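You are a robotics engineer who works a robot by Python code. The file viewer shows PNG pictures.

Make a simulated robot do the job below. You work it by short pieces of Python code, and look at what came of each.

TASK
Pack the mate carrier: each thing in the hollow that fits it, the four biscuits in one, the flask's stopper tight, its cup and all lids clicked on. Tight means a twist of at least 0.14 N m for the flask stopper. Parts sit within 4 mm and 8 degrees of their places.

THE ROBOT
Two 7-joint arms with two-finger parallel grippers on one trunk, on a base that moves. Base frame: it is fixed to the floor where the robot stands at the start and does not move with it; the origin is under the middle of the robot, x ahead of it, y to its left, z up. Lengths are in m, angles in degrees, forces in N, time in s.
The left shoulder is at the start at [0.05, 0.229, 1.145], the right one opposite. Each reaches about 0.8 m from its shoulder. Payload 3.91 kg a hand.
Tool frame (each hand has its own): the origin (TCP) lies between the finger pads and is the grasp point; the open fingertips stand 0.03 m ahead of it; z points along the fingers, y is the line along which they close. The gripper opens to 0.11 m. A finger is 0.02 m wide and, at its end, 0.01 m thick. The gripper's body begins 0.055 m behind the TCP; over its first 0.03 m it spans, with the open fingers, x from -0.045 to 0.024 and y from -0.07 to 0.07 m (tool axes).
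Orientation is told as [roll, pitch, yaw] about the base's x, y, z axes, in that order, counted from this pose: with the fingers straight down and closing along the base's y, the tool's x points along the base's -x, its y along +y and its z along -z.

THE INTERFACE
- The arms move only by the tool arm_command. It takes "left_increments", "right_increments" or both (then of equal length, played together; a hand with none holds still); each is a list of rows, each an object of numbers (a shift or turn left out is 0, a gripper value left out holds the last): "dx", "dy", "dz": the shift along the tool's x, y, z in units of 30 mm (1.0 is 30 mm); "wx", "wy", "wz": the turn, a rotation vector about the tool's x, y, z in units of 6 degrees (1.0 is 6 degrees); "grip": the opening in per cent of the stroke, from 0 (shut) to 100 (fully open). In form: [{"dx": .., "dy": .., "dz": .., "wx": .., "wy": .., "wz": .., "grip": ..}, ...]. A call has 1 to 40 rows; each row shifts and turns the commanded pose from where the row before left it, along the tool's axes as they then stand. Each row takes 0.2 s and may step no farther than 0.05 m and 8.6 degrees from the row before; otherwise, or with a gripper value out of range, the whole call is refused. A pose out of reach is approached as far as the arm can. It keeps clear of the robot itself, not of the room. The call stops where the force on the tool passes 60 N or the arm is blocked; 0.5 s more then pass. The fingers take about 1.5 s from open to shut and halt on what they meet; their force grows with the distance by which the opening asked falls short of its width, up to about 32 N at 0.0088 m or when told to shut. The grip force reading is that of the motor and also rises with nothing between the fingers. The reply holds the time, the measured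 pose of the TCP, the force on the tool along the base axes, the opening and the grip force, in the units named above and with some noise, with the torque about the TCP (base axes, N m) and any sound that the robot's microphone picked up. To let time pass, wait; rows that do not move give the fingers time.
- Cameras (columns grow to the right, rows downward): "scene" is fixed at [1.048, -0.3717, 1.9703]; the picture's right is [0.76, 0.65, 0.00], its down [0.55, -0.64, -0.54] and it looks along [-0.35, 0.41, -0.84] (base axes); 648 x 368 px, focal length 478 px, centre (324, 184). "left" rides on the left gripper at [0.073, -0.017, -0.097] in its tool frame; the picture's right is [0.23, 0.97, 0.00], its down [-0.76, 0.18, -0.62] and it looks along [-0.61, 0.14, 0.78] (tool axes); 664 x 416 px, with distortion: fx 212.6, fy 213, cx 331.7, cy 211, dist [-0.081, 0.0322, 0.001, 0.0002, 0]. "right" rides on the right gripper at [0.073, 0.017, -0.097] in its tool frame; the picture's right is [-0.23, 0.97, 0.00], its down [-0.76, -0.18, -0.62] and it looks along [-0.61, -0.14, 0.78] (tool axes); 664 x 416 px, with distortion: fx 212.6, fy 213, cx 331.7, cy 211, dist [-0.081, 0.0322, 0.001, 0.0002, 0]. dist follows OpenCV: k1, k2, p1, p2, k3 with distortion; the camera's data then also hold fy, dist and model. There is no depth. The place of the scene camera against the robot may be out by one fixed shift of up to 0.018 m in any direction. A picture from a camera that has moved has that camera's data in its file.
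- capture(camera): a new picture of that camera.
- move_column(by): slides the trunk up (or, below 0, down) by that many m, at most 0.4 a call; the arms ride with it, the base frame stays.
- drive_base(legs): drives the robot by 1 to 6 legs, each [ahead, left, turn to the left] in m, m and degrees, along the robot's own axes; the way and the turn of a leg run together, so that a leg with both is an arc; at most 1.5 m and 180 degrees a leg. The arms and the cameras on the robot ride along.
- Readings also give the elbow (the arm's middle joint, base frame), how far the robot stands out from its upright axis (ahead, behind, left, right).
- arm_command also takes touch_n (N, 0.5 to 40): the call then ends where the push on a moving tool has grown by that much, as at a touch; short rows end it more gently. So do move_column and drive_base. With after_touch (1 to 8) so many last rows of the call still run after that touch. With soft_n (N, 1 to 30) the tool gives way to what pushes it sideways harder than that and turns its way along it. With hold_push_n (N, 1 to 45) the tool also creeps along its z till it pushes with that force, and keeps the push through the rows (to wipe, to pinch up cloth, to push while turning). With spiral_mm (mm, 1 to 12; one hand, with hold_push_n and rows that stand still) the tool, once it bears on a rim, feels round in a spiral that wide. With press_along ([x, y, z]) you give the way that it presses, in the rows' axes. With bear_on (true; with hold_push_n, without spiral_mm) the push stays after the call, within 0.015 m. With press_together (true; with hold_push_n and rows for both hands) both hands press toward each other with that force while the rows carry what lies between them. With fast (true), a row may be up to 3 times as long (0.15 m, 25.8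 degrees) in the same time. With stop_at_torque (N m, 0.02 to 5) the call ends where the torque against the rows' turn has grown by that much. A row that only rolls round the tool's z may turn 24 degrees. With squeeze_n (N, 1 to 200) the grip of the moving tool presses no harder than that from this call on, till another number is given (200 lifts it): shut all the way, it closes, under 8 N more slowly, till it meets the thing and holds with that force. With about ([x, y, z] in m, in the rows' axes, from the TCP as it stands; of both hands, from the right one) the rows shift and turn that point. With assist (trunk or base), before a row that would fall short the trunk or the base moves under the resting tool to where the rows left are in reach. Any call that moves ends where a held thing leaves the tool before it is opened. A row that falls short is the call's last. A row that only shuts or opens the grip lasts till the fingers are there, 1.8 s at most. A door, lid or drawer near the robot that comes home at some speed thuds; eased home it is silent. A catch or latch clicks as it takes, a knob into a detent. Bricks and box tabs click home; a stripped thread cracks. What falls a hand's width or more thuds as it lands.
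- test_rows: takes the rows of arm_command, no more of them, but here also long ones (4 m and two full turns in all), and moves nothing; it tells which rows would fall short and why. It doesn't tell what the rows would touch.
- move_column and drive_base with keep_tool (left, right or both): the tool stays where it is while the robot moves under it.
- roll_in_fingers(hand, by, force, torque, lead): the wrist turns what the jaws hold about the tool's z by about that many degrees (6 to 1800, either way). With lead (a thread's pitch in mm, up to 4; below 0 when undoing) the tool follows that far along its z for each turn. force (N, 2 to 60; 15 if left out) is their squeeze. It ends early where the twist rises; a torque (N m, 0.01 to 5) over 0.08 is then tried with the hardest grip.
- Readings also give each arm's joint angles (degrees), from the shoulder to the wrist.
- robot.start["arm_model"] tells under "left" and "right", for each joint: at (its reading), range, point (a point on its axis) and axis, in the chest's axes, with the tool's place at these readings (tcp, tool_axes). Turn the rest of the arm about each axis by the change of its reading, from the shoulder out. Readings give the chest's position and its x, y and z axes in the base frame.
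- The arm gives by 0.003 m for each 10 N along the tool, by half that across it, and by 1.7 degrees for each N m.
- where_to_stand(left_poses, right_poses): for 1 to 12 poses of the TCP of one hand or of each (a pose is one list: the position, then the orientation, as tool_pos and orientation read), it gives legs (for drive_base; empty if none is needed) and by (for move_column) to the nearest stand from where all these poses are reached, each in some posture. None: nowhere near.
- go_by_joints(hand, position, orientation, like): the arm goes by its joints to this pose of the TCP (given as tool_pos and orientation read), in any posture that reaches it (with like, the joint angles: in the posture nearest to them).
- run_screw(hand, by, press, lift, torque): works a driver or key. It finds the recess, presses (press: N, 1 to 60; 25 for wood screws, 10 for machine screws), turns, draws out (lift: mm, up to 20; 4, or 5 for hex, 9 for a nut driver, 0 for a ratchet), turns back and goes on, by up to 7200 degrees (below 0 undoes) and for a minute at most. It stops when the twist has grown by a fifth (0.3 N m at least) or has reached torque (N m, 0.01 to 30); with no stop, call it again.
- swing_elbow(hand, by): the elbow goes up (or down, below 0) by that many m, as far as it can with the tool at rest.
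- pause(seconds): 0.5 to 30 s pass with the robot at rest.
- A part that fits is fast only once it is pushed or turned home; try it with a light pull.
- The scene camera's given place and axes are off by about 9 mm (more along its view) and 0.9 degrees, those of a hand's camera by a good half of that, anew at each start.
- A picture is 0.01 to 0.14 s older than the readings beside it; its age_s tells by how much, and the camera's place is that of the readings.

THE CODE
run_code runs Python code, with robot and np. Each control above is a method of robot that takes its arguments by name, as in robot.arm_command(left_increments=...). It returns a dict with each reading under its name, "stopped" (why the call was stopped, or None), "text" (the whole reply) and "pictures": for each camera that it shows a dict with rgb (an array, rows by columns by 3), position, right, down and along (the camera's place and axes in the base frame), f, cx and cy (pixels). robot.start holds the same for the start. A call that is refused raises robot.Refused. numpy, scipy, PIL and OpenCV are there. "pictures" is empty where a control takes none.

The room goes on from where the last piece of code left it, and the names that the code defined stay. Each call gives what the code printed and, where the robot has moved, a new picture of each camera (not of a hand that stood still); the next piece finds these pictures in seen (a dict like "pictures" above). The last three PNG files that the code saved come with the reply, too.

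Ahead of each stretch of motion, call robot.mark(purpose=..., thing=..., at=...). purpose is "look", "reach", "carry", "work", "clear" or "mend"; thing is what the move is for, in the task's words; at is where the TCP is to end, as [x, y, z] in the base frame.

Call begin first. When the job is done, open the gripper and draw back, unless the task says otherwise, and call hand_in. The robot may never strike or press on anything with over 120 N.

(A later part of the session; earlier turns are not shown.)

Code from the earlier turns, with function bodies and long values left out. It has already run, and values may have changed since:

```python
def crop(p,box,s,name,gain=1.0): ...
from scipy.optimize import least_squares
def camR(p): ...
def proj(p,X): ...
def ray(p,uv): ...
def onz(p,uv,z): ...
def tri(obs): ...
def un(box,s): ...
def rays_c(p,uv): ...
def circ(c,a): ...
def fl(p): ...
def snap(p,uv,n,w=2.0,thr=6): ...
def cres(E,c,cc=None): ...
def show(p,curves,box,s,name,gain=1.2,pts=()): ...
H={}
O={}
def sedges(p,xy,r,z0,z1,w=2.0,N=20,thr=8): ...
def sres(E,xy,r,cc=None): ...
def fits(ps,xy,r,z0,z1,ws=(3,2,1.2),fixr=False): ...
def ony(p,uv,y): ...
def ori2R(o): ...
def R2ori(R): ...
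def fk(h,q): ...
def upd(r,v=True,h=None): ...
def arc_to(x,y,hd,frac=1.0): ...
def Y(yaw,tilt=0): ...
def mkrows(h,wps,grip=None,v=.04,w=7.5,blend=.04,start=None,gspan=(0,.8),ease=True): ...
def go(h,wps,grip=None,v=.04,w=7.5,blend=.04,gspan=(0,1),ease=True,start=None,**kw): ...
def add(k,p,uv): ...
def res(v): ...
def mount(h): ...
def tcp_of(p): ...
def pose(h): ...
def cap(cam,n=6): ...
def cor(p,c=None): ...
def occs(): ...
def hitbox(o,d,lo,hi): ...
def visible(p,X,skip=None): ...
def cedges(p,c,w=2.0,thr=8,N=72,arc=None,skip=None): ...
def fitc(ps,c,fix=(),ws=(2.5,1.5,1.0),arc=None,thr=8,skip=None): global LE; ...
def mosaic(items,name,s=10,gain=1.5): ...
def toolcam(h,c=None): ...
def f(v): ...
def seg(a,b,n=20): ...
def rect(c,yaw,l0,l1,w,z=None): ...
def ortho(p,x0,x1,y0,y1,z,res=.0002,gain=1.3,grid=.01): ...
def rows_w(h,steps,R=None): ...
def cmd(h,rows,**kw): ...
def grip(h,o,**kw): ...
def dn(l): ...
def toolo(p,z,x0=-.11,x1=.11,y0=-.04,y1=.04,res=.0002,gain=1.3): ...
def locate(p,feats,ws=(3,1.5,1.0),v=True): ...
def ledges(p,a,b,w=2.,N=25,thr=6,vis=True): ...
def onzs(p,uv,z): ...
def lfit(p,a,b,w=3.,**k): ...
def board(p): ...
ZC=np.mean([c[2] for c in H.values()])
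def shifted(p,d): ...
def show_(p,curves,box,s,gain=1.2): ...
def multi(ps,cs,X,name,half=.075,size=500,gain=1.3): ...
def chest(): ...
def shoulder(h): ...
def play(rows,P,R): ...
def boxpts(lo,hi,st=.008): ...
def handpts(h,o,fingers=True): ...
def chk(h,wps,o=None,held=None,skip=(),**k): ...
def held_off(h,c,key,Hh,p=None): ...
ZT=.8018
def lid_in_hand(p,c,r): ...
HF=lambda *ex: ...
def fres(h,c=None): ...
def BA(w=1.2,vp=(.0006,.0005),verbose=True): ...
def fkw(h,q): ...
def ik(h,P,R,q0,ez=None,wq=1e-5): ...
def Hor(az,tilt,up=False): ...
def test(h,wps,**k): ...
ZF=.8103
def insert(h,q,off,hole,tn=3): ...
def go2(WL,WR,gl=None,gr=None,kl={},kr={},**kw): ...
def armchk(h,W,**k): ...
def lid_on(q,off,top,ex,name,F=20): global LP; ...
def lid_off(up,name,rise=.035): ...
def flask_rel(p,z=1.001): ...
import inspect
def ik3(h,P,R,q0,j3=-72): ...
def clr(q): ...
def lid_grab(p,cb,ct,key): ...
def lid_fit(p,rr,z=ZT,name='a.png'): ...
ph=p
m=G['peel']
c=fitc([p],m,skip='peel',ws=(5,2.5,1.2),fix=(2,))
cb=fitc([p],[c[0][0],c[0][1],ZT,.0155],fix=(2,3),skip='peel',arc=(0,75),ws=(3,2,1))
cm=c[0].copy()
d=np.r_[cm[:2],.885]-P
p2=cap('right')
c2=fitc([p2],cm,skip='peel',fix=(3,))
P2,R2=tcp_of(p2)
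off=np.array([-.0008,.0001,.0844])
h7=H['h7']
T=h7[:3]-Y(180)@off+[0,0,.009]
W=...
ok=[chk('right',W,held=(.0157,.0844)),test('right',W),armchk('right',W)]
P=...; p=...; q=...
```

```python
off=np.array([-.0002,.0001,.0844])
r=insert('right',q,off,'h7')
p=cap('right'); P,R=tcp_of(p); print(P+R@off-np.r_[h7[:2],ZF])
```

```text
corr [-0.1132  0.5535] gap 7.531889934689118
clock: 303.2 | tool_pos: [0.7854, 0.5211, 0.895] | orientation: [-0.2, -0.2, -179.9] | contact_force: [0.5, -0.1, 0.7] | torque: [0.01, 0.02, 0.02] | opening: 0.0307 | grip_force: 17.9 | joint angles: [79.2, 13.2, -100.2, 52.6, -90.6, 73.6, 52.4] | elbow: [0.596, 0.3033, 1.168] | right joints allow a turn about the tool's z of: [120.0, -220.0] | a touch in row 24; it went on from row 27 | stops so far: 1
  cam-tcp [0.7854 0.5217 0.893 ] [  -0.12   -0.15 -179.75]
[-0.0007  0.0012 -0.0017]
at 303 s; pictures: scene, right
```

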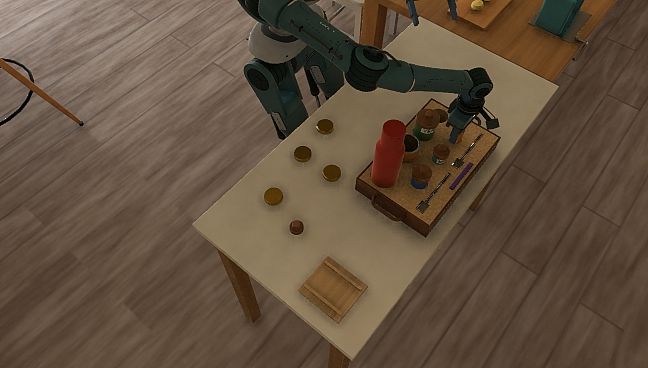

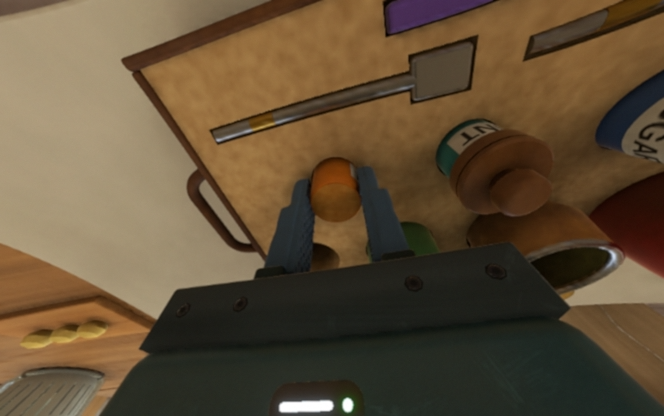

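```python
robot.mark(purpose='clear',thing='peel tin',at=[float(P[0]),float(P[1]),.96])
r=grip('right',.048)
REF=cap('right'); P,R=tcp_of(REF)
TPf=fitc([REF],np.r_[P+R@[-.0008,0,.0065],.0148],fix=(3,),skip='peel',ws=(4,2,1)); print(TPf,R.T@(TPf[0][:3]-P)); TP=TPf[0]
O['peel']=np.r_[TP[:3],.0157]
multi([REF],[TP,h7],TP[:3]-[0,0,.01],'b.png',size=800,half=.035,gain=1.4)
L=O['Lp']
W=[([P[0],P[1],.99],None),([.61,.45,.99],None),([.535,.30,.965],None),([L[0]-.005,L[1]+.02,.92],None),([L[0],L[1],.872],Y(180))]
ok=[chk('right',W,blend=.05),test('right',W,blend=.05),armchk('right',W)]; print(ok)
if all(ok):
    robot.mark(purpose='reach',thing="peel tin's lid",at=[float(L[0]),float(L[1]),.843])
    r=go('right',W,blend=.05,grip=.04,gspan=(.5,1))
    p=cap('right'); cb=fitc([p],[L[0],L[1],ZT,L[3]],fix=(2,),skip='Lp',arc=(0,75),ws=(5,2,1)); print(cb)
    ct=fitc([p],[cb[0][0],cb[0][1],.8142,cb[0][3]],fix=(2,),skip='Lp',ws=(2,1.5,1)); print(ct)
    multi([p],[cb[0],ct[0],np.r_[ct[0][:2],.831,.01]],ct[0][:3],'a.png',size=800,half=.035,gain=1.6)
```

```text
clock: 304.0 | tool_pos: [0.7854, 0.5211, 0.895] | orientation: [-0.2, -0.2, -179.9] | contact_force: [0.4, -0.1, 0.4] | mean force: [0.14, -0.13, -0.04] | torque: [0.05, -0.01, -0.02] | opening: 0.0478 | grip_force: 0.0 | joint angles: [79.2, 13.2, -100.2, 52.6, -90.6, 73.6, 52.4] | elbow: [0.5976, 0.3028, 1.1682] | right joints allow a turn about the tool's z of: [120.0, -220.0] | stops so far: 1
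  cam-tcp [0.7855 0.5216 0.893 ] [  -0.12   -0.15 -179.76]
(array([0.7846, 0.5217, 0.887 , 0.0148]), 0.23, 61) [-0.0008 -0.0001  0.006 ]
reach 0.262..0.562 {'Lp': 33, 'kn': 19, 'yerba': 13, 'flask': 35, 'mint': 27, 'mintknob': 37, 'peel': 6, 'carrier': 8}
22 every row is in reach
arm-flask clearance 0.058 [  79.   92. -111.   93.  -91.   58.   13.] [ 0.3628 -0.0117  1.2223]
[np.True_, True, np.True_]
clock: 308.9 | tool_pos: [0.6155, 0.0259, 0.8743] | orientation: [0.2, 0.0, -179.8] | contact_force: [0.3, 0.0, -0.3] | torque: [-0.03, -0.01, 0.04] | opening: 0.0418 | grip_force: 0.0 | joint angles: [81.3, 92.5, -112.6, 93.1, -91.6, 58.8, 13.0] | elbow: [0.3617, -0.0119, 1.2219] | right joints allow a turn about the tool's z of: [150.0, -180.0] | stops so far: 1
  rows 22 err mm [-0.4  0.2  1.5] deg [-0.08 -0.02  0.18]
(array([0.6153, 0.0272, 0.8018, 0.0186]), 0.11, 72)
(array([0.6155, 0.0271, 0.8142, 0.0189]), 0.11, 51)
at 309 s; pictures: scene, right, b.png, a.png
```

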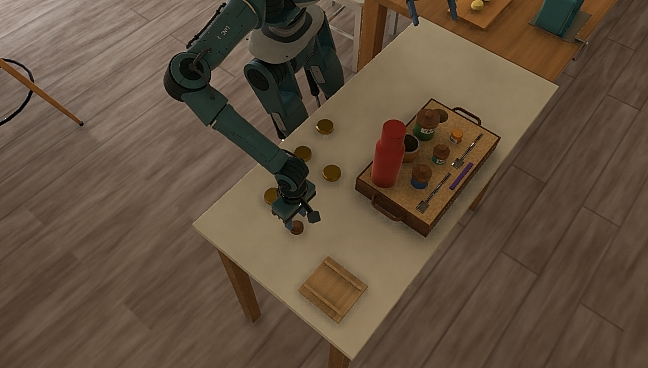

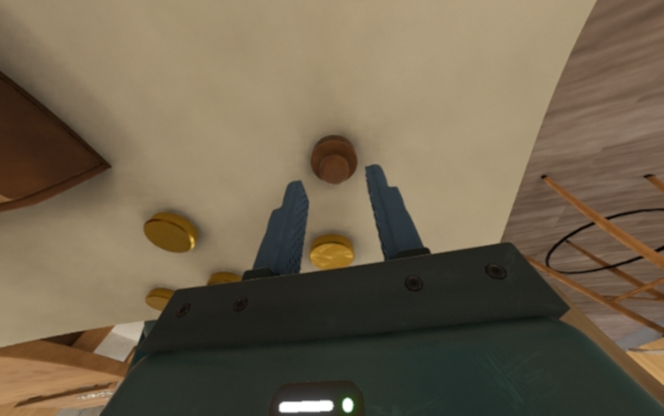

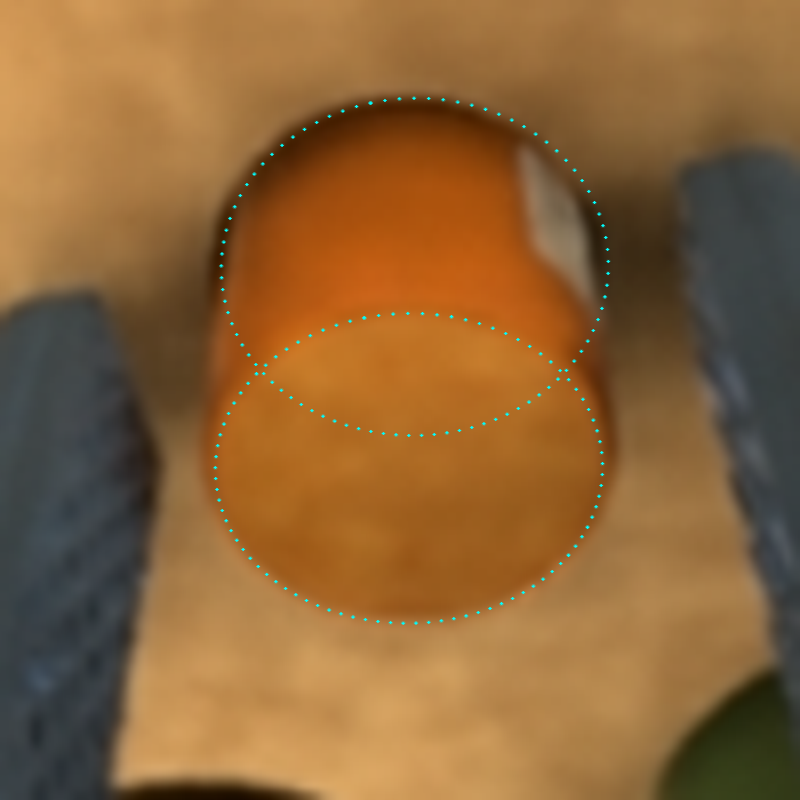

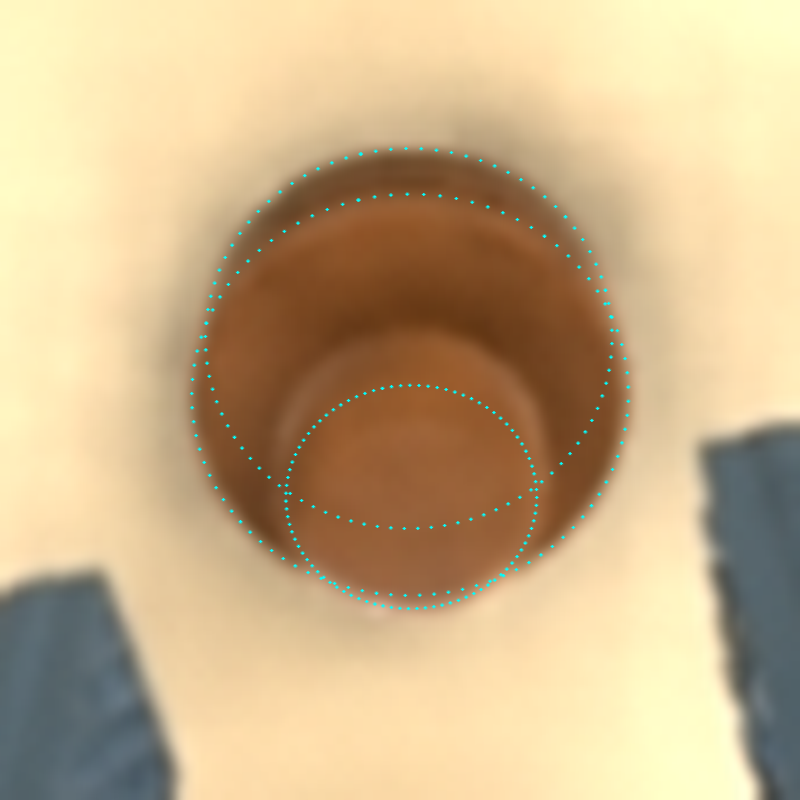

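```python
pLp=p; P,R=tcp_of(p); xy=(cb[0][:2]+ct[0][:2])/2; d=np.r_[xy,.8435]-P
r=cmd('right',rows_w('right',[d*[.6,.6,.3],d*[.4,.4,.35],d*[0,0,.23],d*[0,0,.12]]))
r=grip('right',0,squeeze_n=30)
pg=cap('right'); off=lid_fit(pg,.0186)
from scipy.ndimage import gaussian_filter
def _ort(p,box,res):
    xs=np.arange(box[0],box[1],res); ys=np.arange(box[2],box[3],res); XX,YY=np.meshgrid(xs,ys)
    uv=proj(cor(p),np.c_[XX.ravel(),YY.ravel(),np.full(XX.size,ZC)])
    from scipy.ndimage import map_coordinates
    g=map_coordinates(np.log(fl(p).mean(2)+20),[uv[:,1],uv[:,0]],order=1,mode='nearest').reshape(XX.shape)
    return gaussian_filter(g,1.2)-gaussian_filter(g,6), ((uv>3)&(uv<[660,412])).all(1).reshape(XX.shape)
def reloc(p,ref,box=(.812,.885,.465,.612),res=.001):
    A,ma=_ort(ref,box,res); mb=_ort(p,box,res)[1]; M=ma&mb
    def f(d):
        q=dict(p); q['position']=p['position']+d*.001; return (_ort(q,box,res)[0]-A)[M]
    s=least_squares(f,np.zeros(3),loss='cauchy',f_scale=.015,diff_step=None,jac=lambda d:np.stack([(f(d+e*.15)-f(d-e*.15))/.3 for e in np.eye(3)],1),max_nfev=25)
    q=dict(p); q['position']=p['position']+s.x*.001; print('reloc mm',s.x.round(2),'res',np.median(np.abs(s.fun)).round(4),'of',np.median(np.abs(A[M])).round(4),tcp_of(q)[0]); return q
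qh=locate(ph,HF('h1','h2','h3','h5','h6')); QREF=reloc(REF,qh); P,R=tcp_of(QREF)
TP=fitc([QREF],np.r_[P+R@[-.0008,0,.006],.0148],fix=(3,),skip='peel',ws=(2,1))[0]; print(TP,TP[:3]-h7[:3])
```

```text
clock: 310.0 | tool_pos: [0.6151, 0.0267, 0.8444] | orientation: [0.2, -0.1, -179.8] | contact_force: [0.2, -0.2, 0.7] | torque: [0.03, 0.03, 0.0] | opening: 0.0418 | grip_force: 0.0 | joint angles: [77.7, 88.8, -115.0, 89.7, -90.3, 52.9, 13.1] | elbow: [0.3781, -0.0063, 1.2166] | right joints allow a turn about the tool's z of: [160.0, -180.0] | stops so far: 1
  cam-tcp [0.6165 0.0266 0.8447] [   0.31   -0.08 -179.65]
clock: 310.8 | tool_pos: [0.615, 0.0266, 0.8446] | orientation: [0.2, 0.1, 179.9] | contact_force: [0.5, 0.1, -0.1] | mean force: [-0.12, -0.01, 0.34] | torque: [0.02, 0.0, 0.0] | opening: 0.0199 | grip_force: 31.7 | joint angles: [77.7, 88.8, -114.9, 89.7, -90.3, 52.9, 13.4] | elbow: [0.3792, -0.0059, 1.216] | right joints allow a turn about the tool's z of: [160.0, -180.0] | stops so far: 1
  cam-tcp [0.6159 0.0276 0.8446] [  0.18  -0.03 179.91]
(array([0.6157, 0.0275, 0.8018, 0.0186]), 0.12, 65) (array([0.6155, 0.0275, 0.8018, 0.0188]), 0.01, 60) [-0.0002 -0.0001  0.0428]
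located by {'h4': 45, 'h7': 60} shift mm [ 0.16 -0.58  0.31] tcp [0.79   0.4301 0.946 ] [ -0.11   0.11 179.79] res 0.27
reloc mm [-0.08 -1.07  0.74] res 0.0087 of 0.0539 [0.7854 0.5205 0.8938]
[0.7845 0.5206 0.8878 0.0148] [-0.0012  0.      0.0285]
at 311 s; pictures: scene, right, a.png
```

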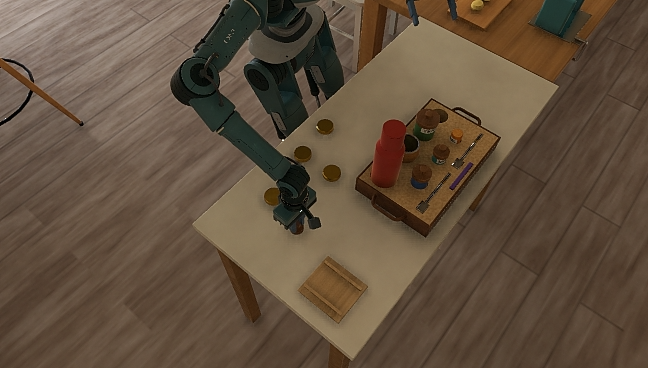

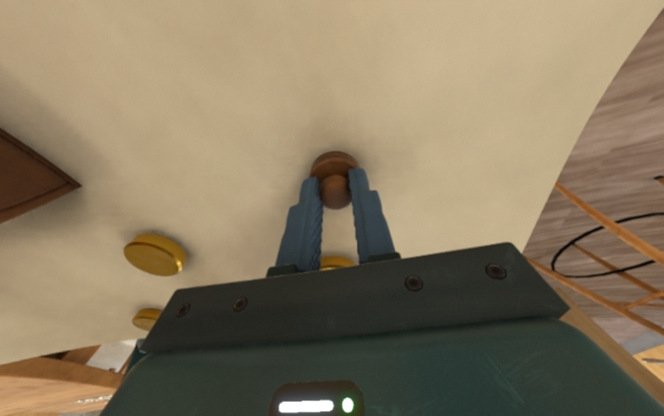

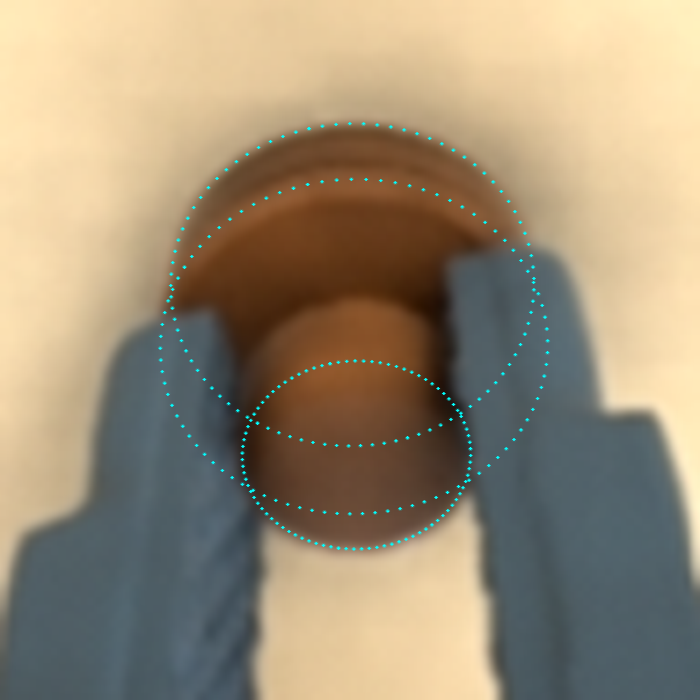

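```python
TP[0]+=.0004; O['peel']=np.r_[TP[:3],.0157]
O.pop('Lp',None); P,R=pose('right'); T=TP[:3]-Y(180)@off+[0,0,.010]
W=[([P[0]-.002,P[1]+.005,.91],None),([.53,.30,.97],None),([.61,.45,1.002],None),([T[0],T[1],1.002],None),(T,Y(180))]
ok=[chk('right',W,held=(.019,.0428),blend=.05),test('right',W,blend=.05),armchk('right',W)]; print(ok)
if all(ok):
    robot.mark(purpose='carry',thing="peel tin's lid",at=(T-[0,0,.018]).tolist())
    r=go('right',W,blend=.05)
    print(clr(np.array(r['right_joint angles'])))
    p=cap('right'); q=reloc(p,QREF); reloc(p,qh); P,R=tcp_of(q); b=P+R@off; print(b-TP[:3])
    multi([q],[np.r_[TP[:3],.0155],np.r_[b,.0186],h7],TP[:3],'a.png',size=800,half=.04,gain=1.5)
```

```text
reach 0.256..0.552 {'yerba': 15, 'flask': 39, 'peel': 10, 'carrier': 36}
22 every row is in reach
arm-flask clearance 0.098 [  91.   14. -113.   59.  -77.   71.   54.] [0.6038 0.3002 1.2254]
[np.True_, True, np.True_]
clock: 315.7 | tool_pos: [0.7839, 0.5186, 0.9407] | orientation: [0.2, 0.1, 179.8] | contact_force: [-0.5, -0.1, 0.3] | torque: [0.0, 0.0, 0.01] | opening: 0.0199 | grip_force: 32.2 | joint angles: [83.3, 15.8, -98.2, 58.3, -90.3, 78.3, 55.2] | elbow: [0.6022, 0.2909, 1.1923] | right joints allow a turn about the tool's z of: [110.0, -220.0] | stops so far: 1
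  rows 22 err mm [-1.7 -1.6 -0.4] deg [-0.29  0.18 -0.04]
(array([0.0899, 0.0699, 0.0819, 0.1725]), array([0.6016, 0.2908, 1.1913]), array([0.7856, 0.5204, 1.1293]))
reloc mm [ 0.33 -0.21 -0.04] res 0.0061 of 0.0635 [0.7838 0.5187 0.9401]
reloc mm [ 0.36 -0.29  0.  ] res 0.0064 of 0.0564 [0.7838 0.5187 0.9401]
[-0.0015 -0.002   0.0095]
at 316 s; pictures: scene, right, a.png
```

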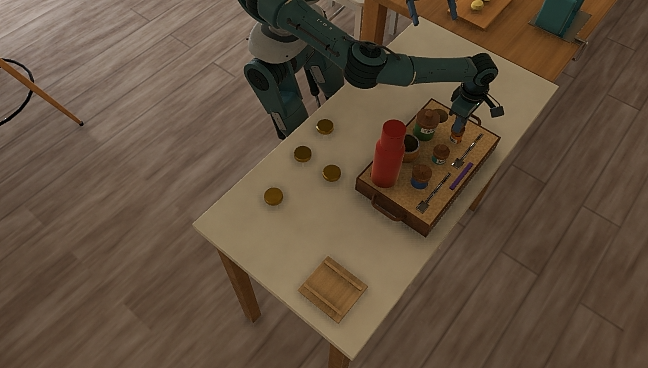

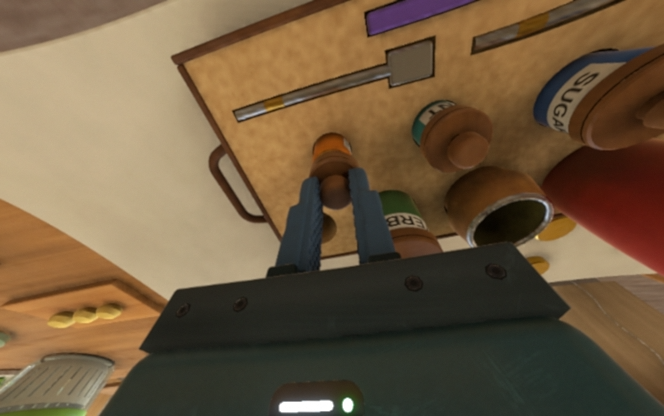

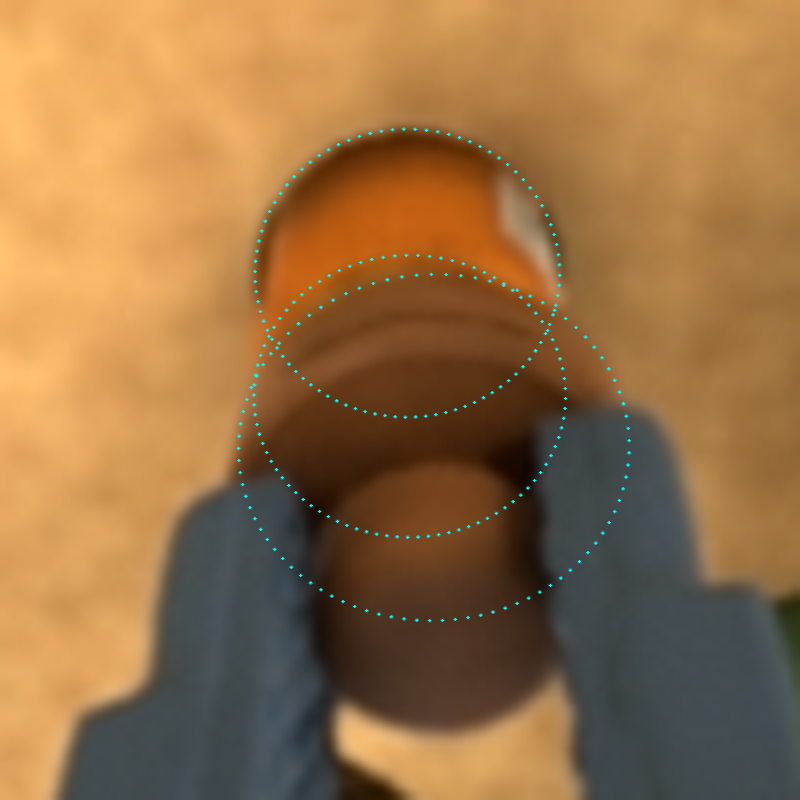

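```python
def lid_on2(q,off,top,name,F=20):
    global LP,LP0
    P,R=tcp_of(q); b=P+R@off; d=top[:2]-b[:2]; a=(b[2]-top[2]-.0015)/3
    r=cmd('right',rows_w('right',[[d[0]*.6,d[1]*.6,-a],[d[0]*.4,d[1]*.4,-a],[0,0,-a]]+dn([1,1,1,1.5,1.5]+[1]*9)),touch_n=3)
    q=reloc(cap('right'),QREF); P,R=tcp_of(q); e=(P+R@off-top[:3])*1000; print('depth',e)
    if e[2]>-5.5: return False
    robot.mark(purpose='work',thing=name,at=(P-[0,0,.001]).tolist())
    r=cmd('right',[{}]*6,hold_push_n=F)
    LP0=cap('right'); q=reloc(LP0,QREF); P0,R=tcp_of(q); print('depth',(P0+R@off-top[:3])*1000)
    if 'snap' not in r['text']: return False
    r=cmd('right',rows_w('right',dn([-6,-6,-4]))+[{}]*3)
    LP=cap('right'); q=reloc(LP,QREF); P,R=tcp_of(q); print('lifted',(P-P0)*1000); return P-P0
up=lid_on2(q,off,TP,"peel tin's lid"); print(up)
if up is not False: mosaic([(LP0,(295,115,380,215)),(LP,(295,115,380,215))],'a.png',s=8)
```

```text
clock: 319.0 | tool_pos: [0.7844, 0.5229, 0.9243] | orientation: [0.2, 0.1, 179.9] | contact_force: [-0.5, 0.0, 1.3] | torque: [-0.03, -0.01, 0.0] | opening: 0.0199 | grip_force: 32.4 | joint angles: [81.6, 14.4, -98.6, 55.6, -90.9, 76.9, 54.2] | elbow: [0.5993, 0.2986, 1.1811] | right joints allow a turn about the tool's z of: [110.0, -220.0] | stops so far: 1 | stopped in row 14 (right hand): the force on the tool changed by as much as was asked; the commanded pose now lies on the row's line, as far along as the tool got
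  cam-tcp [0.7847 0.5216 0.9239] [  0.19   0.05 179.96]
reloc mm [ 0.53 -0.01 -0.82] res 0.0047 of 0.0635 [0.7852 0.5216 0.9231]
depth [ 0.0987  0.9408 -7.5269]
clock: 320.3 | tool_pos: [0.7874, 0.5228, 0.9211] | orientation: [0.0, 0.3, 179.9] | contact_force: [-2.2, -2.1, 18.4] | mean force: [-0.7, -1.5, 13.86] | torque: [-0.06, 0.06, 0.04] | opening: 0.0202 | grip_force: 31.3 | joint angles: [81.2, 13.9, -98.5, 54.5, -91.0, 76.4, 53.7] | elbow: [0.5977, 0.2987, 1.1818] | right joints allow a turn about the tool's z of: [120.0, -220.0] | heard: snap | stops so far: 1
  cam-tcp [0.7853 0.5238 0.9208] [  0.06   0.26 179.95]
reloc mm [ 1.12 -1.54  0.23] res 0.0048 of 0.0635 [0.7864 0.5223 0.921 ]
depth [ 1.4989  1.7434 -9.6005]
clock: 321.6 | tool_pos: [0.7855, 0.5229, 0.9267] | orientation: [0.1, 0.1, 180.0] | contact_force: [0.4, -0.4, -0.7] | mean force: [0.18, -0.16, -0.14] | torque: [0.01, -0.04, -0.03] | opening: 0.0203 | grip_force: 32.0 | joint angles: [81.8, 14.8, -98.4, 56.4, -91.0, 76.8, 54.5] | elbow: [0.5982, 0.2962, 1.1847] | right joints allow a turn about the tool's z of: [110.0, -220.0] | stops so far: 1
  cam-tcp [0.7854 0.5206 0.9251] [   0.06    0.1  -179.96]
reloc mm [-0.33  0.38  0.6 ] res 0.0049 of 0.0635 [0.7851 0.521  0.9257]
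lifted [-1.3493 -1.277   4.6736]
[-0.0013 -0.0013  0.0047]
at 322 s; pictures: scene, right, a.png
```

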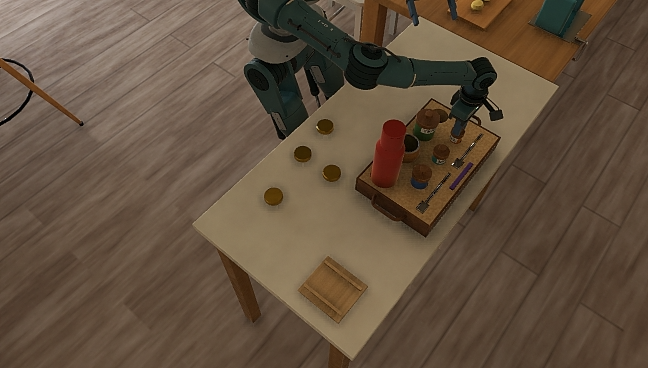

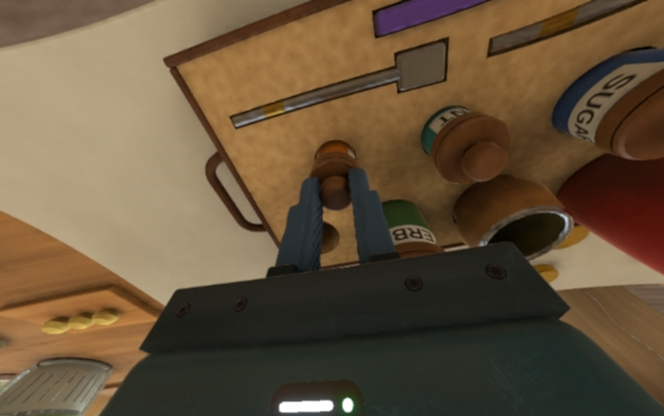

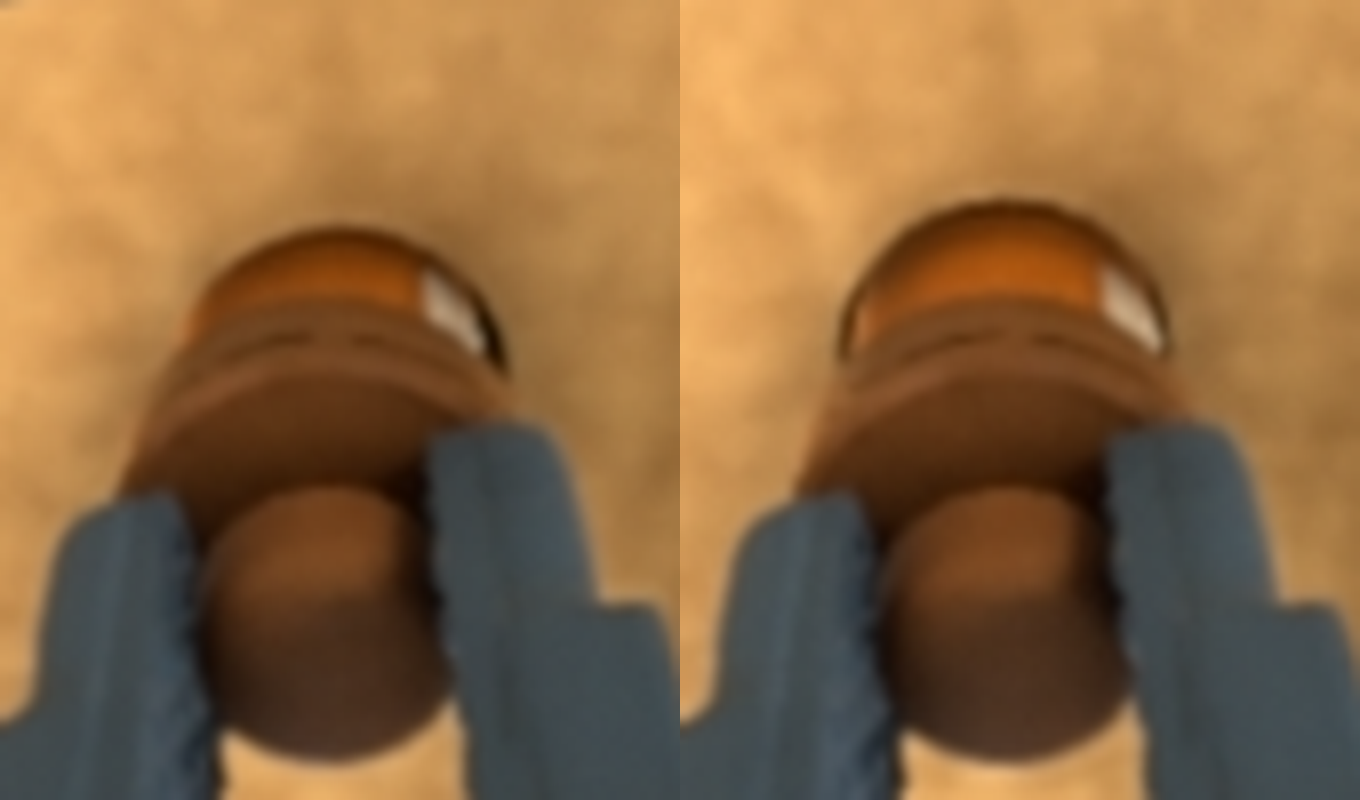

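```python
r=cmd('right',rows_w('right',[[.0003,0,-.0022],[0,0,-.0013],[0,0,-.0007]]))
P,R=pose('right'); robot.mark(purpose='clear',thing="peel tin's lid",at=[float(P[0]),float(P[1]),.98])
r=grip('right',.045)
O['peel']=np.r_[h7[:2],.892,.0175]; O['peelknob']=np.r_[h7[:2],.909,.009]
L=O['B3']
W=[([P[0],P[1],.99],None),([.60,.45,.99],Y(215)),([.555,.31,.945],Y(235)),([L[0],L[1]+.005,.90],Y(240)),([L[0],L[1],.86],Y(240))]
ok=[chk('right',W,blend=.05),chk('right',W,blend=.05,o=.072),test('right',W,blend=.05),armchk('right',W)]; print(ok)
def bis_fit(p,key,name='a.png'):
    L=O[key]; cb=fitc([p],[L[0],L[1],ZT,.026],fix=(2,),skip=key,arc=(60,70),ws=(6,2,1))
    ct=fitc([p],[cb[0][0],cb[0][1],.8125,cb[0][3]],fix=(2,),skip=key,arc=(240,100),ws=(3,1.5,1)); print(cb,ct)
    multi([p,],[cb[0],ct[0]],ct[0][:3],name,size=800,half=.04,gain=1.4); return cb,ct
if all(ok):
    robot.mark(purpose='reach',thing="biscuit",at=[float(L[0]),float(L[1]),.833])
    r=go('right',W,blend=.05,grip=.072,gspan=(.3,1))
    p=cap('right'); cb,ct=bis_fit(p,'B3')
```

```text
clock: 322.3 | tool_pos: [0.7855, 0.522, 0.9227] | orientation: [0.1, 0.1, 180.0] | contact_force: [0.3, 0.0, 0.2] | torque: [-0.02, 0.01, 0.01] | opening: 0.0203 | grip_force: 31.8 | joint angles: [81.5, 14.5, -98.5, 55.7, -91.0, 76.6, 54.2] | elbow: [0.5975, 0.2975, 1.1846] | right joints allow a turn about the tool's z of: [110.0, -220.0] | stops so far: 1
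  cam-tcp [0.7852 0.5217 0.9214] [  0.02   0.14 179.96]
clock: 323.1 | tool_pos: [0.7856, 0.5219, 0.9228] | orientation: [0.1, 0.1, 180.0] | contact_force: [0.4, -0.1, -0.7] | mean force: [-0.46, -0.17, -0.23] | torque: [0.01, 0.02, 0.02] | opening: 0.045 | grip_force: 0.0 | joint angles: [81.5, 14.6, -98.5, 55.7, -91.0, 76.6, 54.2] | elbow: [0.5975, 0.2975, 1.1846] | right joints allow a turn about the tool's z of: [110.0, -220.0] | stops so far: 1
  cam-tcp [0.7852 0.5216 0.9215] [  0.02   0.15 179.95]
reach 0.285..0.555 {'B3': 20, 'yerba': 18, 'flask': 20, 'mint': 35, 'peel': 6, 'peelknob': 10, 'carrier': 31}
reach 0.285..0.555 {'B3': 22, 'yerba': 18, 'flask': 20, 'mint': 21, 'mintknob': 28, 'peel': 16, 'peelknob': 24, 'carrier': 19}
16 every row is in reach
arm-flask clearance 0.060 [  71.   80. -107.  120. -113.   61.   -1.] [0.4219 0.0097 1.2012]
[np.True_, np.True_, True, np.True_]
clock: 326.8 | tool_pos: [0.5733, 0.2231, 0.8613] | orientation: [0.1, -0.1, -120.2] | contact_force: [-0.1, -0.4, 0.1] | torque: [-0.05, -0.01, 0.01] | opening: 0.0722 | grip_force: 0.1 | joint angles: [74.9, 79.4, -111.4, 119.6, -112.5, 60.8, -1.1] | elbow: [0.421, 0.0127, 1.2028] | right joints allow a turn about the tool's z of: [170.0, -170.0] | stops so far: 1
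  rows 16 err mm [-0.   0.2  0.3] deg [-0.15  0.02 -0.04]
numpy/_core/fromnumeric.py:3860: RuntimeWarning: Mean of empty slice.
  return _methods._mean(a, axis=axis, dtype=dtype,
numpy/_core/_methods.py:144: RuntimeWarning: invalid value encountered in scalar divide
  ret = ret.dtype.type(ret / rcount)
(array([0.5731, 0.2127, 0.8018, 0.0343]), 0.32, 58) (array([0.5731, 0.2127, 0.8125, 0.0343]), nan, 0)
at 327 s; pictures: scene, right, a.png
```

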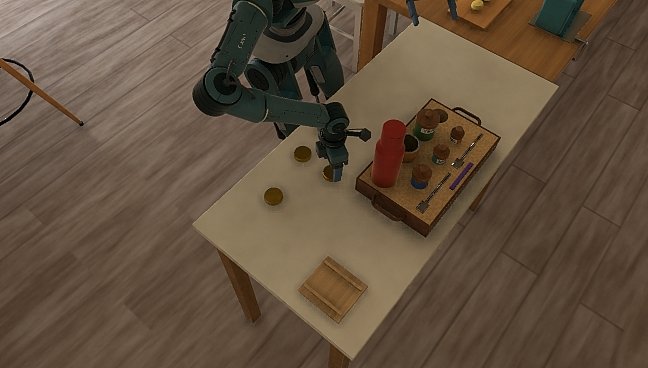

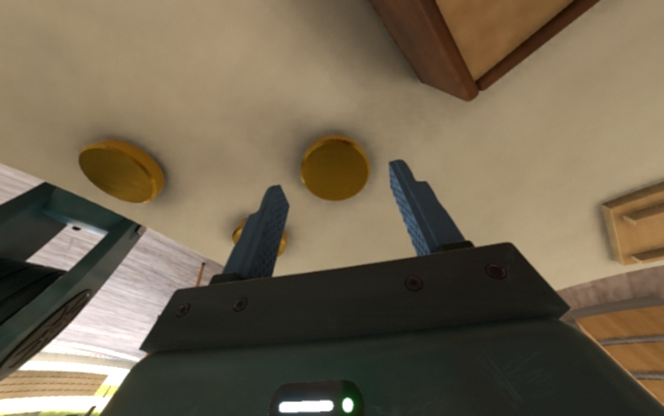

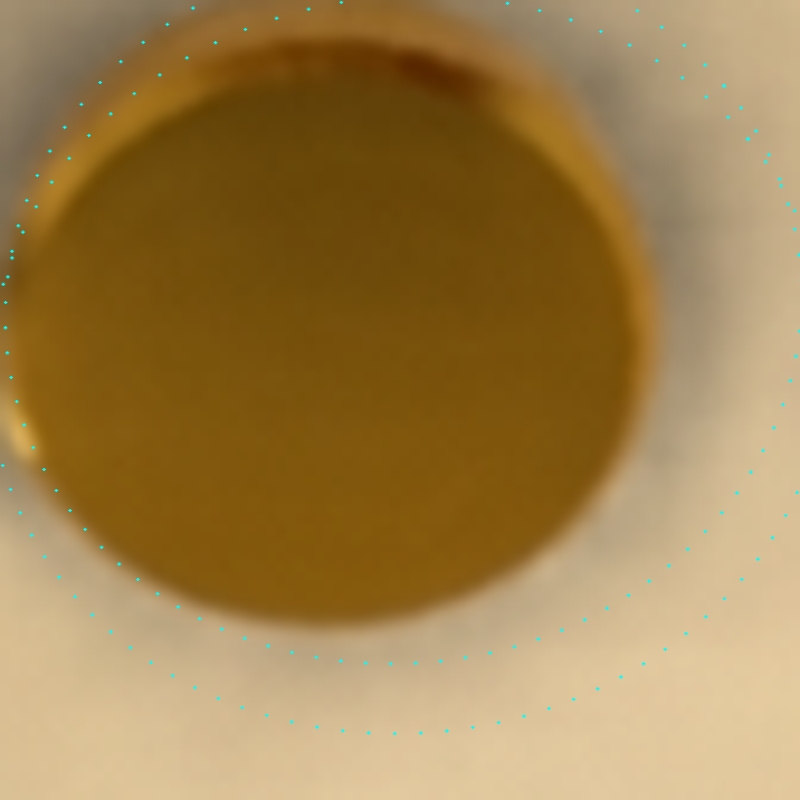

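```python
def blue(p):
    q=dict(p); a=np.array(p['rgb'],float); q['occ']=[]
    for k in list(q):
        if isinstance(q[k],np.ndarray) and q[k].ndim>=2 and q[k].shape[0]==a.shape[0]: print(k,q[k].shape)
    return q
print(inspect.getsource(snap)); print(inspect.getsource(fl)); _=blue(p)
def bis_fit(p,xy,z0=ZT,r=None,name='a.png',ws=(5,2,1)):
    p=dict(p); p['occ']=[]; v=np.r_[xy[:2],r or .0258]
    for w in ws:
        Ea=cedges(p,np.r_[v[:2],z0+.0012,v[2]],w,arc=(0,80)); Eb=cedges(p,np.r_[v[:2],z0+.0098,v[2]],w,arc=(180,95))
        s=least_squares(lambda u:np.r_[cres(Ea,[u[0],u[1],z0+.0012,u[2]]),cres(Eb,[u[0],u[1],z0+.0098,u[2]]),0 if r is None else (u[2]-r)/1e-5],v,loss='soft_l1',f_scale=.3*w,x_scale=.001); v=s.x
    P,R=tcp_of(p); off=R.T@(np.r_[v[:2],z0]-P); print('biscuit',v,len(Ea['sc']),len(Eb['sc']),np.median(np.abs(s.fun)).round(2),'in tool',off)
    multi([p],[np.r_[v[:2],z0+.0012,v[2]],np.r_[v[:2],z0+.0098,v[2]]],np.r_[v[:2],z0+.005],name,size=700,half=.04,gain=1.4); return v,off
pB=p; v,off=bis_fit(p,O['B3'])
```

```text
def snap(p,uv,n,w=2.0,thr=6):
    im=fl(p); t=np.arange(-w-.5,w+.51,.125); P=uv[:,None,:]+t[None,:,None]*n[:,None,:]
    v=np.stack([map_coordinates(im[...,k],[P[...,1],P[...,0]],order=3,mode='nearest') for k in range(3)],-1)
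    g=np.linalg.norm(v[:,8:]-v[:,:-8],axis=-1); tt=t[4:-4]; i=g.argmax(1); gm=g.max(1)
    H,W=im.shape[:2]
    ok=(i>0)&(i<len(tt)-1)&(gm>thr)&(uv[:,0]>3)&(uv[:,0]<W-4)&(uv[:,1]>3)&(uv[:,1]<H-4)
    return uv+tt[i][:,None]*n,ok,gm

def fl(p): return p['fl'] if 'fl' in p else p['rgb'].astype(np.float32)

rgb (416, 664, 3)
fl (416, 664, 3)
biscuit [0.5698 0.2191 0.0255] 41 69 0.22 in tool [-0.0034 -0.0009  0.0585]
at 327 s; pictures: a.png
```

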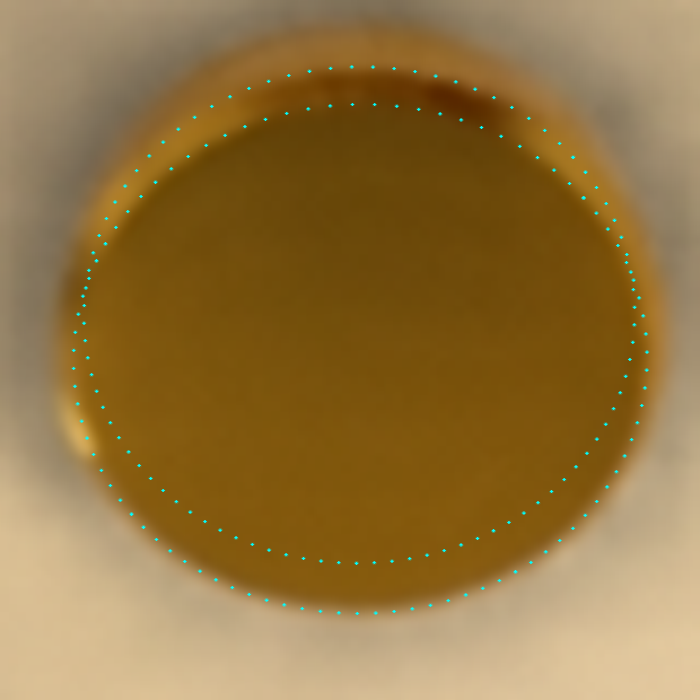

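```python
def chroma(p):
    q=dict(p); a=fl(p); s=np.clip(((a[...,0]-a[...,2])/(a[...,0]+a[...,2]+1)-.15)/.3,0,1)*170
    q['fl']=np.repeat(s[...,None],3,2).astype(np.float32); q['occ']=[]; return q
def bis_fit(p0,xy,z0=ZT,r=None,name='a.png',ws=(5,2,1)):
    p=chroma(p0); v=np.r_[xy[:2],r or .026]
    for w in ws:
        Ea=cedges(p,np.r_[v[:2],z0+.0012,v[2]],w,arc=(0,80)); Eb=cedges(p,np.r_[v[:2],z0+.0098,v[2]],w,arc=(180,95))
        s=least_squares(lambda u:np.r_[cres(Ea,[u[0],u[1],z0+.0012,u[2]]),cres(Eb,[u[0],u[1],z0+.0098,u[2]]),0 if r is None else (u[2]-r)/1e-5],v,loss='soft_l1',f_scale=.3*w,x_scale=.001); v=s.x
    P,R=tcp_of(p); off=R.T@(np.r_[v[:2],z0]-P); print('biscuit',v,len(Ea['sc']),len(Eb['sc']),np.median(np.abs(s.fun)).round(2),'in tool',off)
    multi([p0,p],[np.r_[v[:2],z0+.0012,v[2]],np.r_[v[:2],z0+.0098,v[2]]],np.r_[v[:2],z0+.005],name,size=600,half=.04,gain=1.4); return v,off
v,off=bis_fit(pB,O['B3'])
# side views for the thickness
def cyl(v,h): return [np.r_[v[:2],ZT,v[2]],np.r_[v[:2],ZT+h,v[2]]]
v2,_=bis_fit(pg,O['B3'],name='b.png'); multi([pg,pLp],cyl(v2,.011),np.r_[v2[:2],.807],'b.png',size=700,half=.04,gain=1.3)
multi([qh],[H['h4'],np.r_[H['h4'][:2],ZF,H['h4'][3]]],H['h4'][:3],'c.png',size=600,half=.04,gain=2)
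```

```text
biscuit [0.571  0.2204 0.0271] 72 71 0.14 in tool [-0.0017 -0.0005  0.0585]
biscuit [0.5705 0.2259 0.0287] 37 15 0.48 in tool [-0.0457 -0.1983  0.0422]
at 327 s; pictures: a.png, b.png, c.png
```

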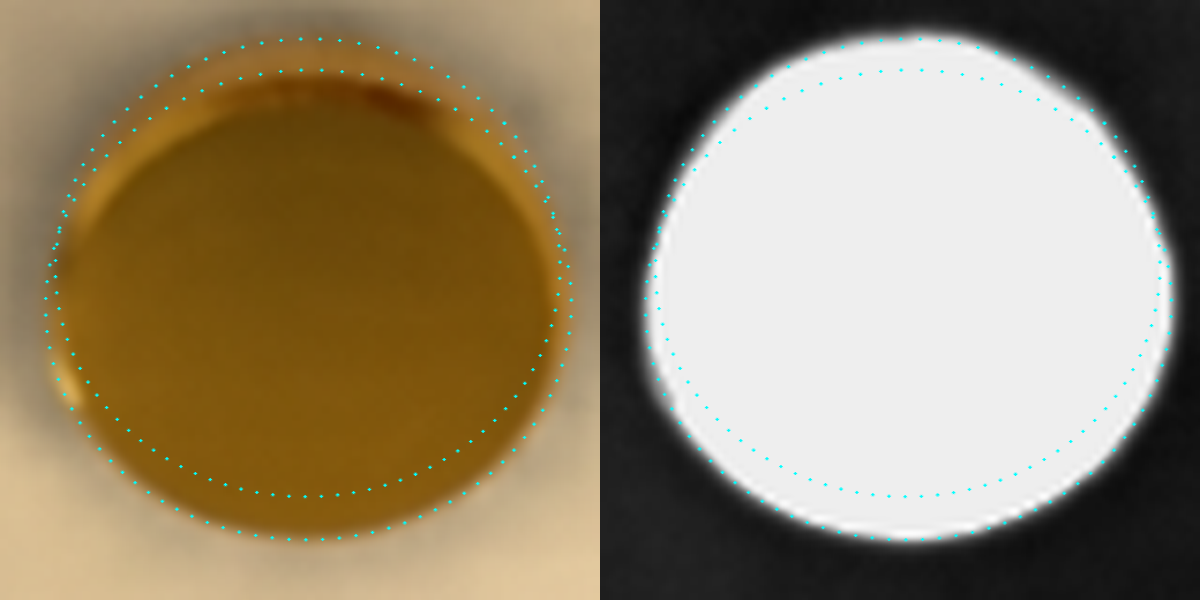

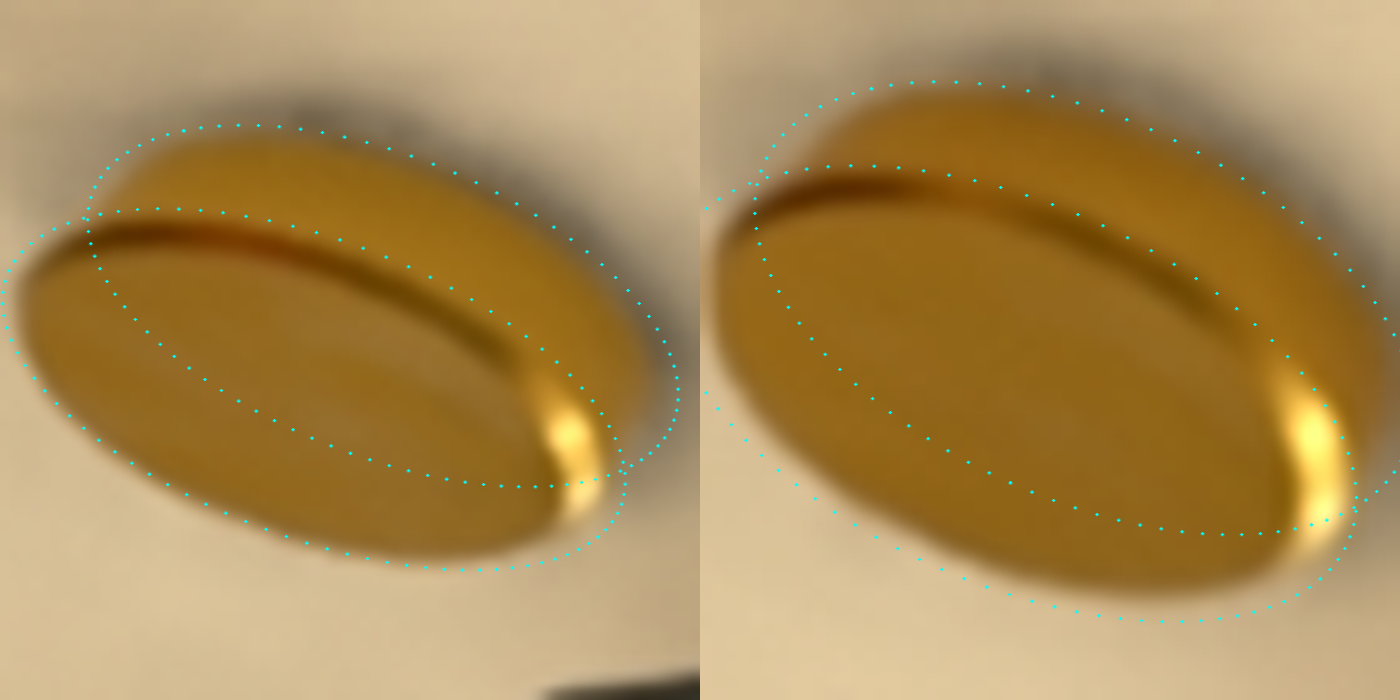

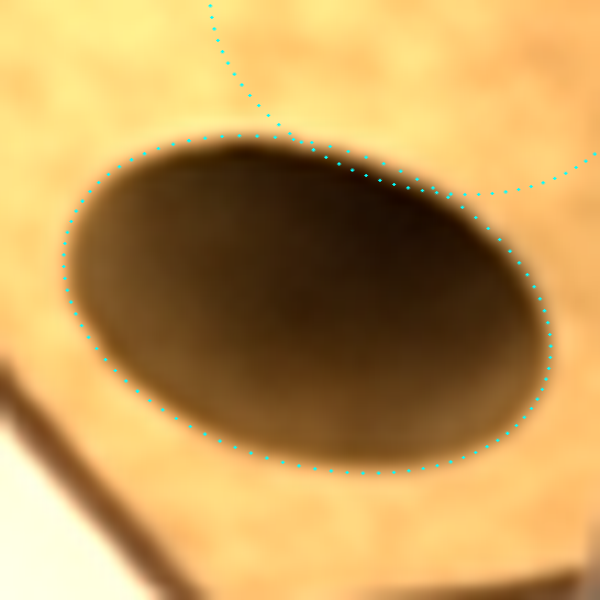

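```python
def bis_grab(p,v):
    P,R=tcp_of(p); d=np.r_[v[:2]+.0004*R[:2,0],.8335]-P
    r=cmd('right',rows_w('right',[d*[.6,.6,.3],d*[.4,.4,.35],d*[0,0,.23],d*[0,0,.12]]))
    p1=cap('right'); v1,off1=bis_fit(p1,v,name='b.png')
    r=grip('right',0,squeeze_n=8)
    p2=cap('right'); v2,off2=bis_fit(p2,v1); return p2,v2,off2
pg,v,off=bis_grab(pB,v)
```

```text
clock: 327.8 | tool_pos: [0.5714, 0.2214, 0.834] | orientation: [0.1, -0.1, -120.1] | contact_force: [-0.2, 0.5, -0.7] | torque: [-0.01, 0.0, 0.04] | opening: 0.0722 | grip_force: 0.1 | joint angles: [76.0, 76.6, -117.5, 116.5, -114.6, 55.9, 0.7] | elbow: [0.4386, 0.0167, 1.1991] | right joints allow a turn about the tool's z of: [170.0, -170.0] | stops so far: 1
  cam-tcp [0.5713 0.2201 0.8343] [   0.04   -0.15 -120.05]
biscuit [0.5708 0.2197 0.0275] 46 72 0.25 in tool [-0.0005 -0.0002  0.0325]
clock: 329.6 | tool_pos: [0.5714, 0.2215, 0.8341] | orientation: [0.1, -0.1, -120.1] | contact_force: [0.1, 0.2, 1.2] | mean force: [-0.09, -0.05, 0.1] | torque: [0.01, 0.02, 0.01] | opening: 0.052 | grip_force: 7.8 | joint angles: [76.0, 76.6, -117.5, 116.5, -114.6, 55.9, 0.6] | elbow: [0.4386, 0.0167, 1.1991] | right joints allow a turn about the tool's z of: [170.0, -170.0] | stops so far: 1
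  cam-tcp [0.5713 0.2202 0.8344] [   0.04   -0.13 -120.05]
biscuit [0.5705 0.2199 0.0276] 40 47 0.27 in tool [-0.0006 -0.0006  0.0326]
at 330 s; pictures: scene, right, b.png, a.png
```

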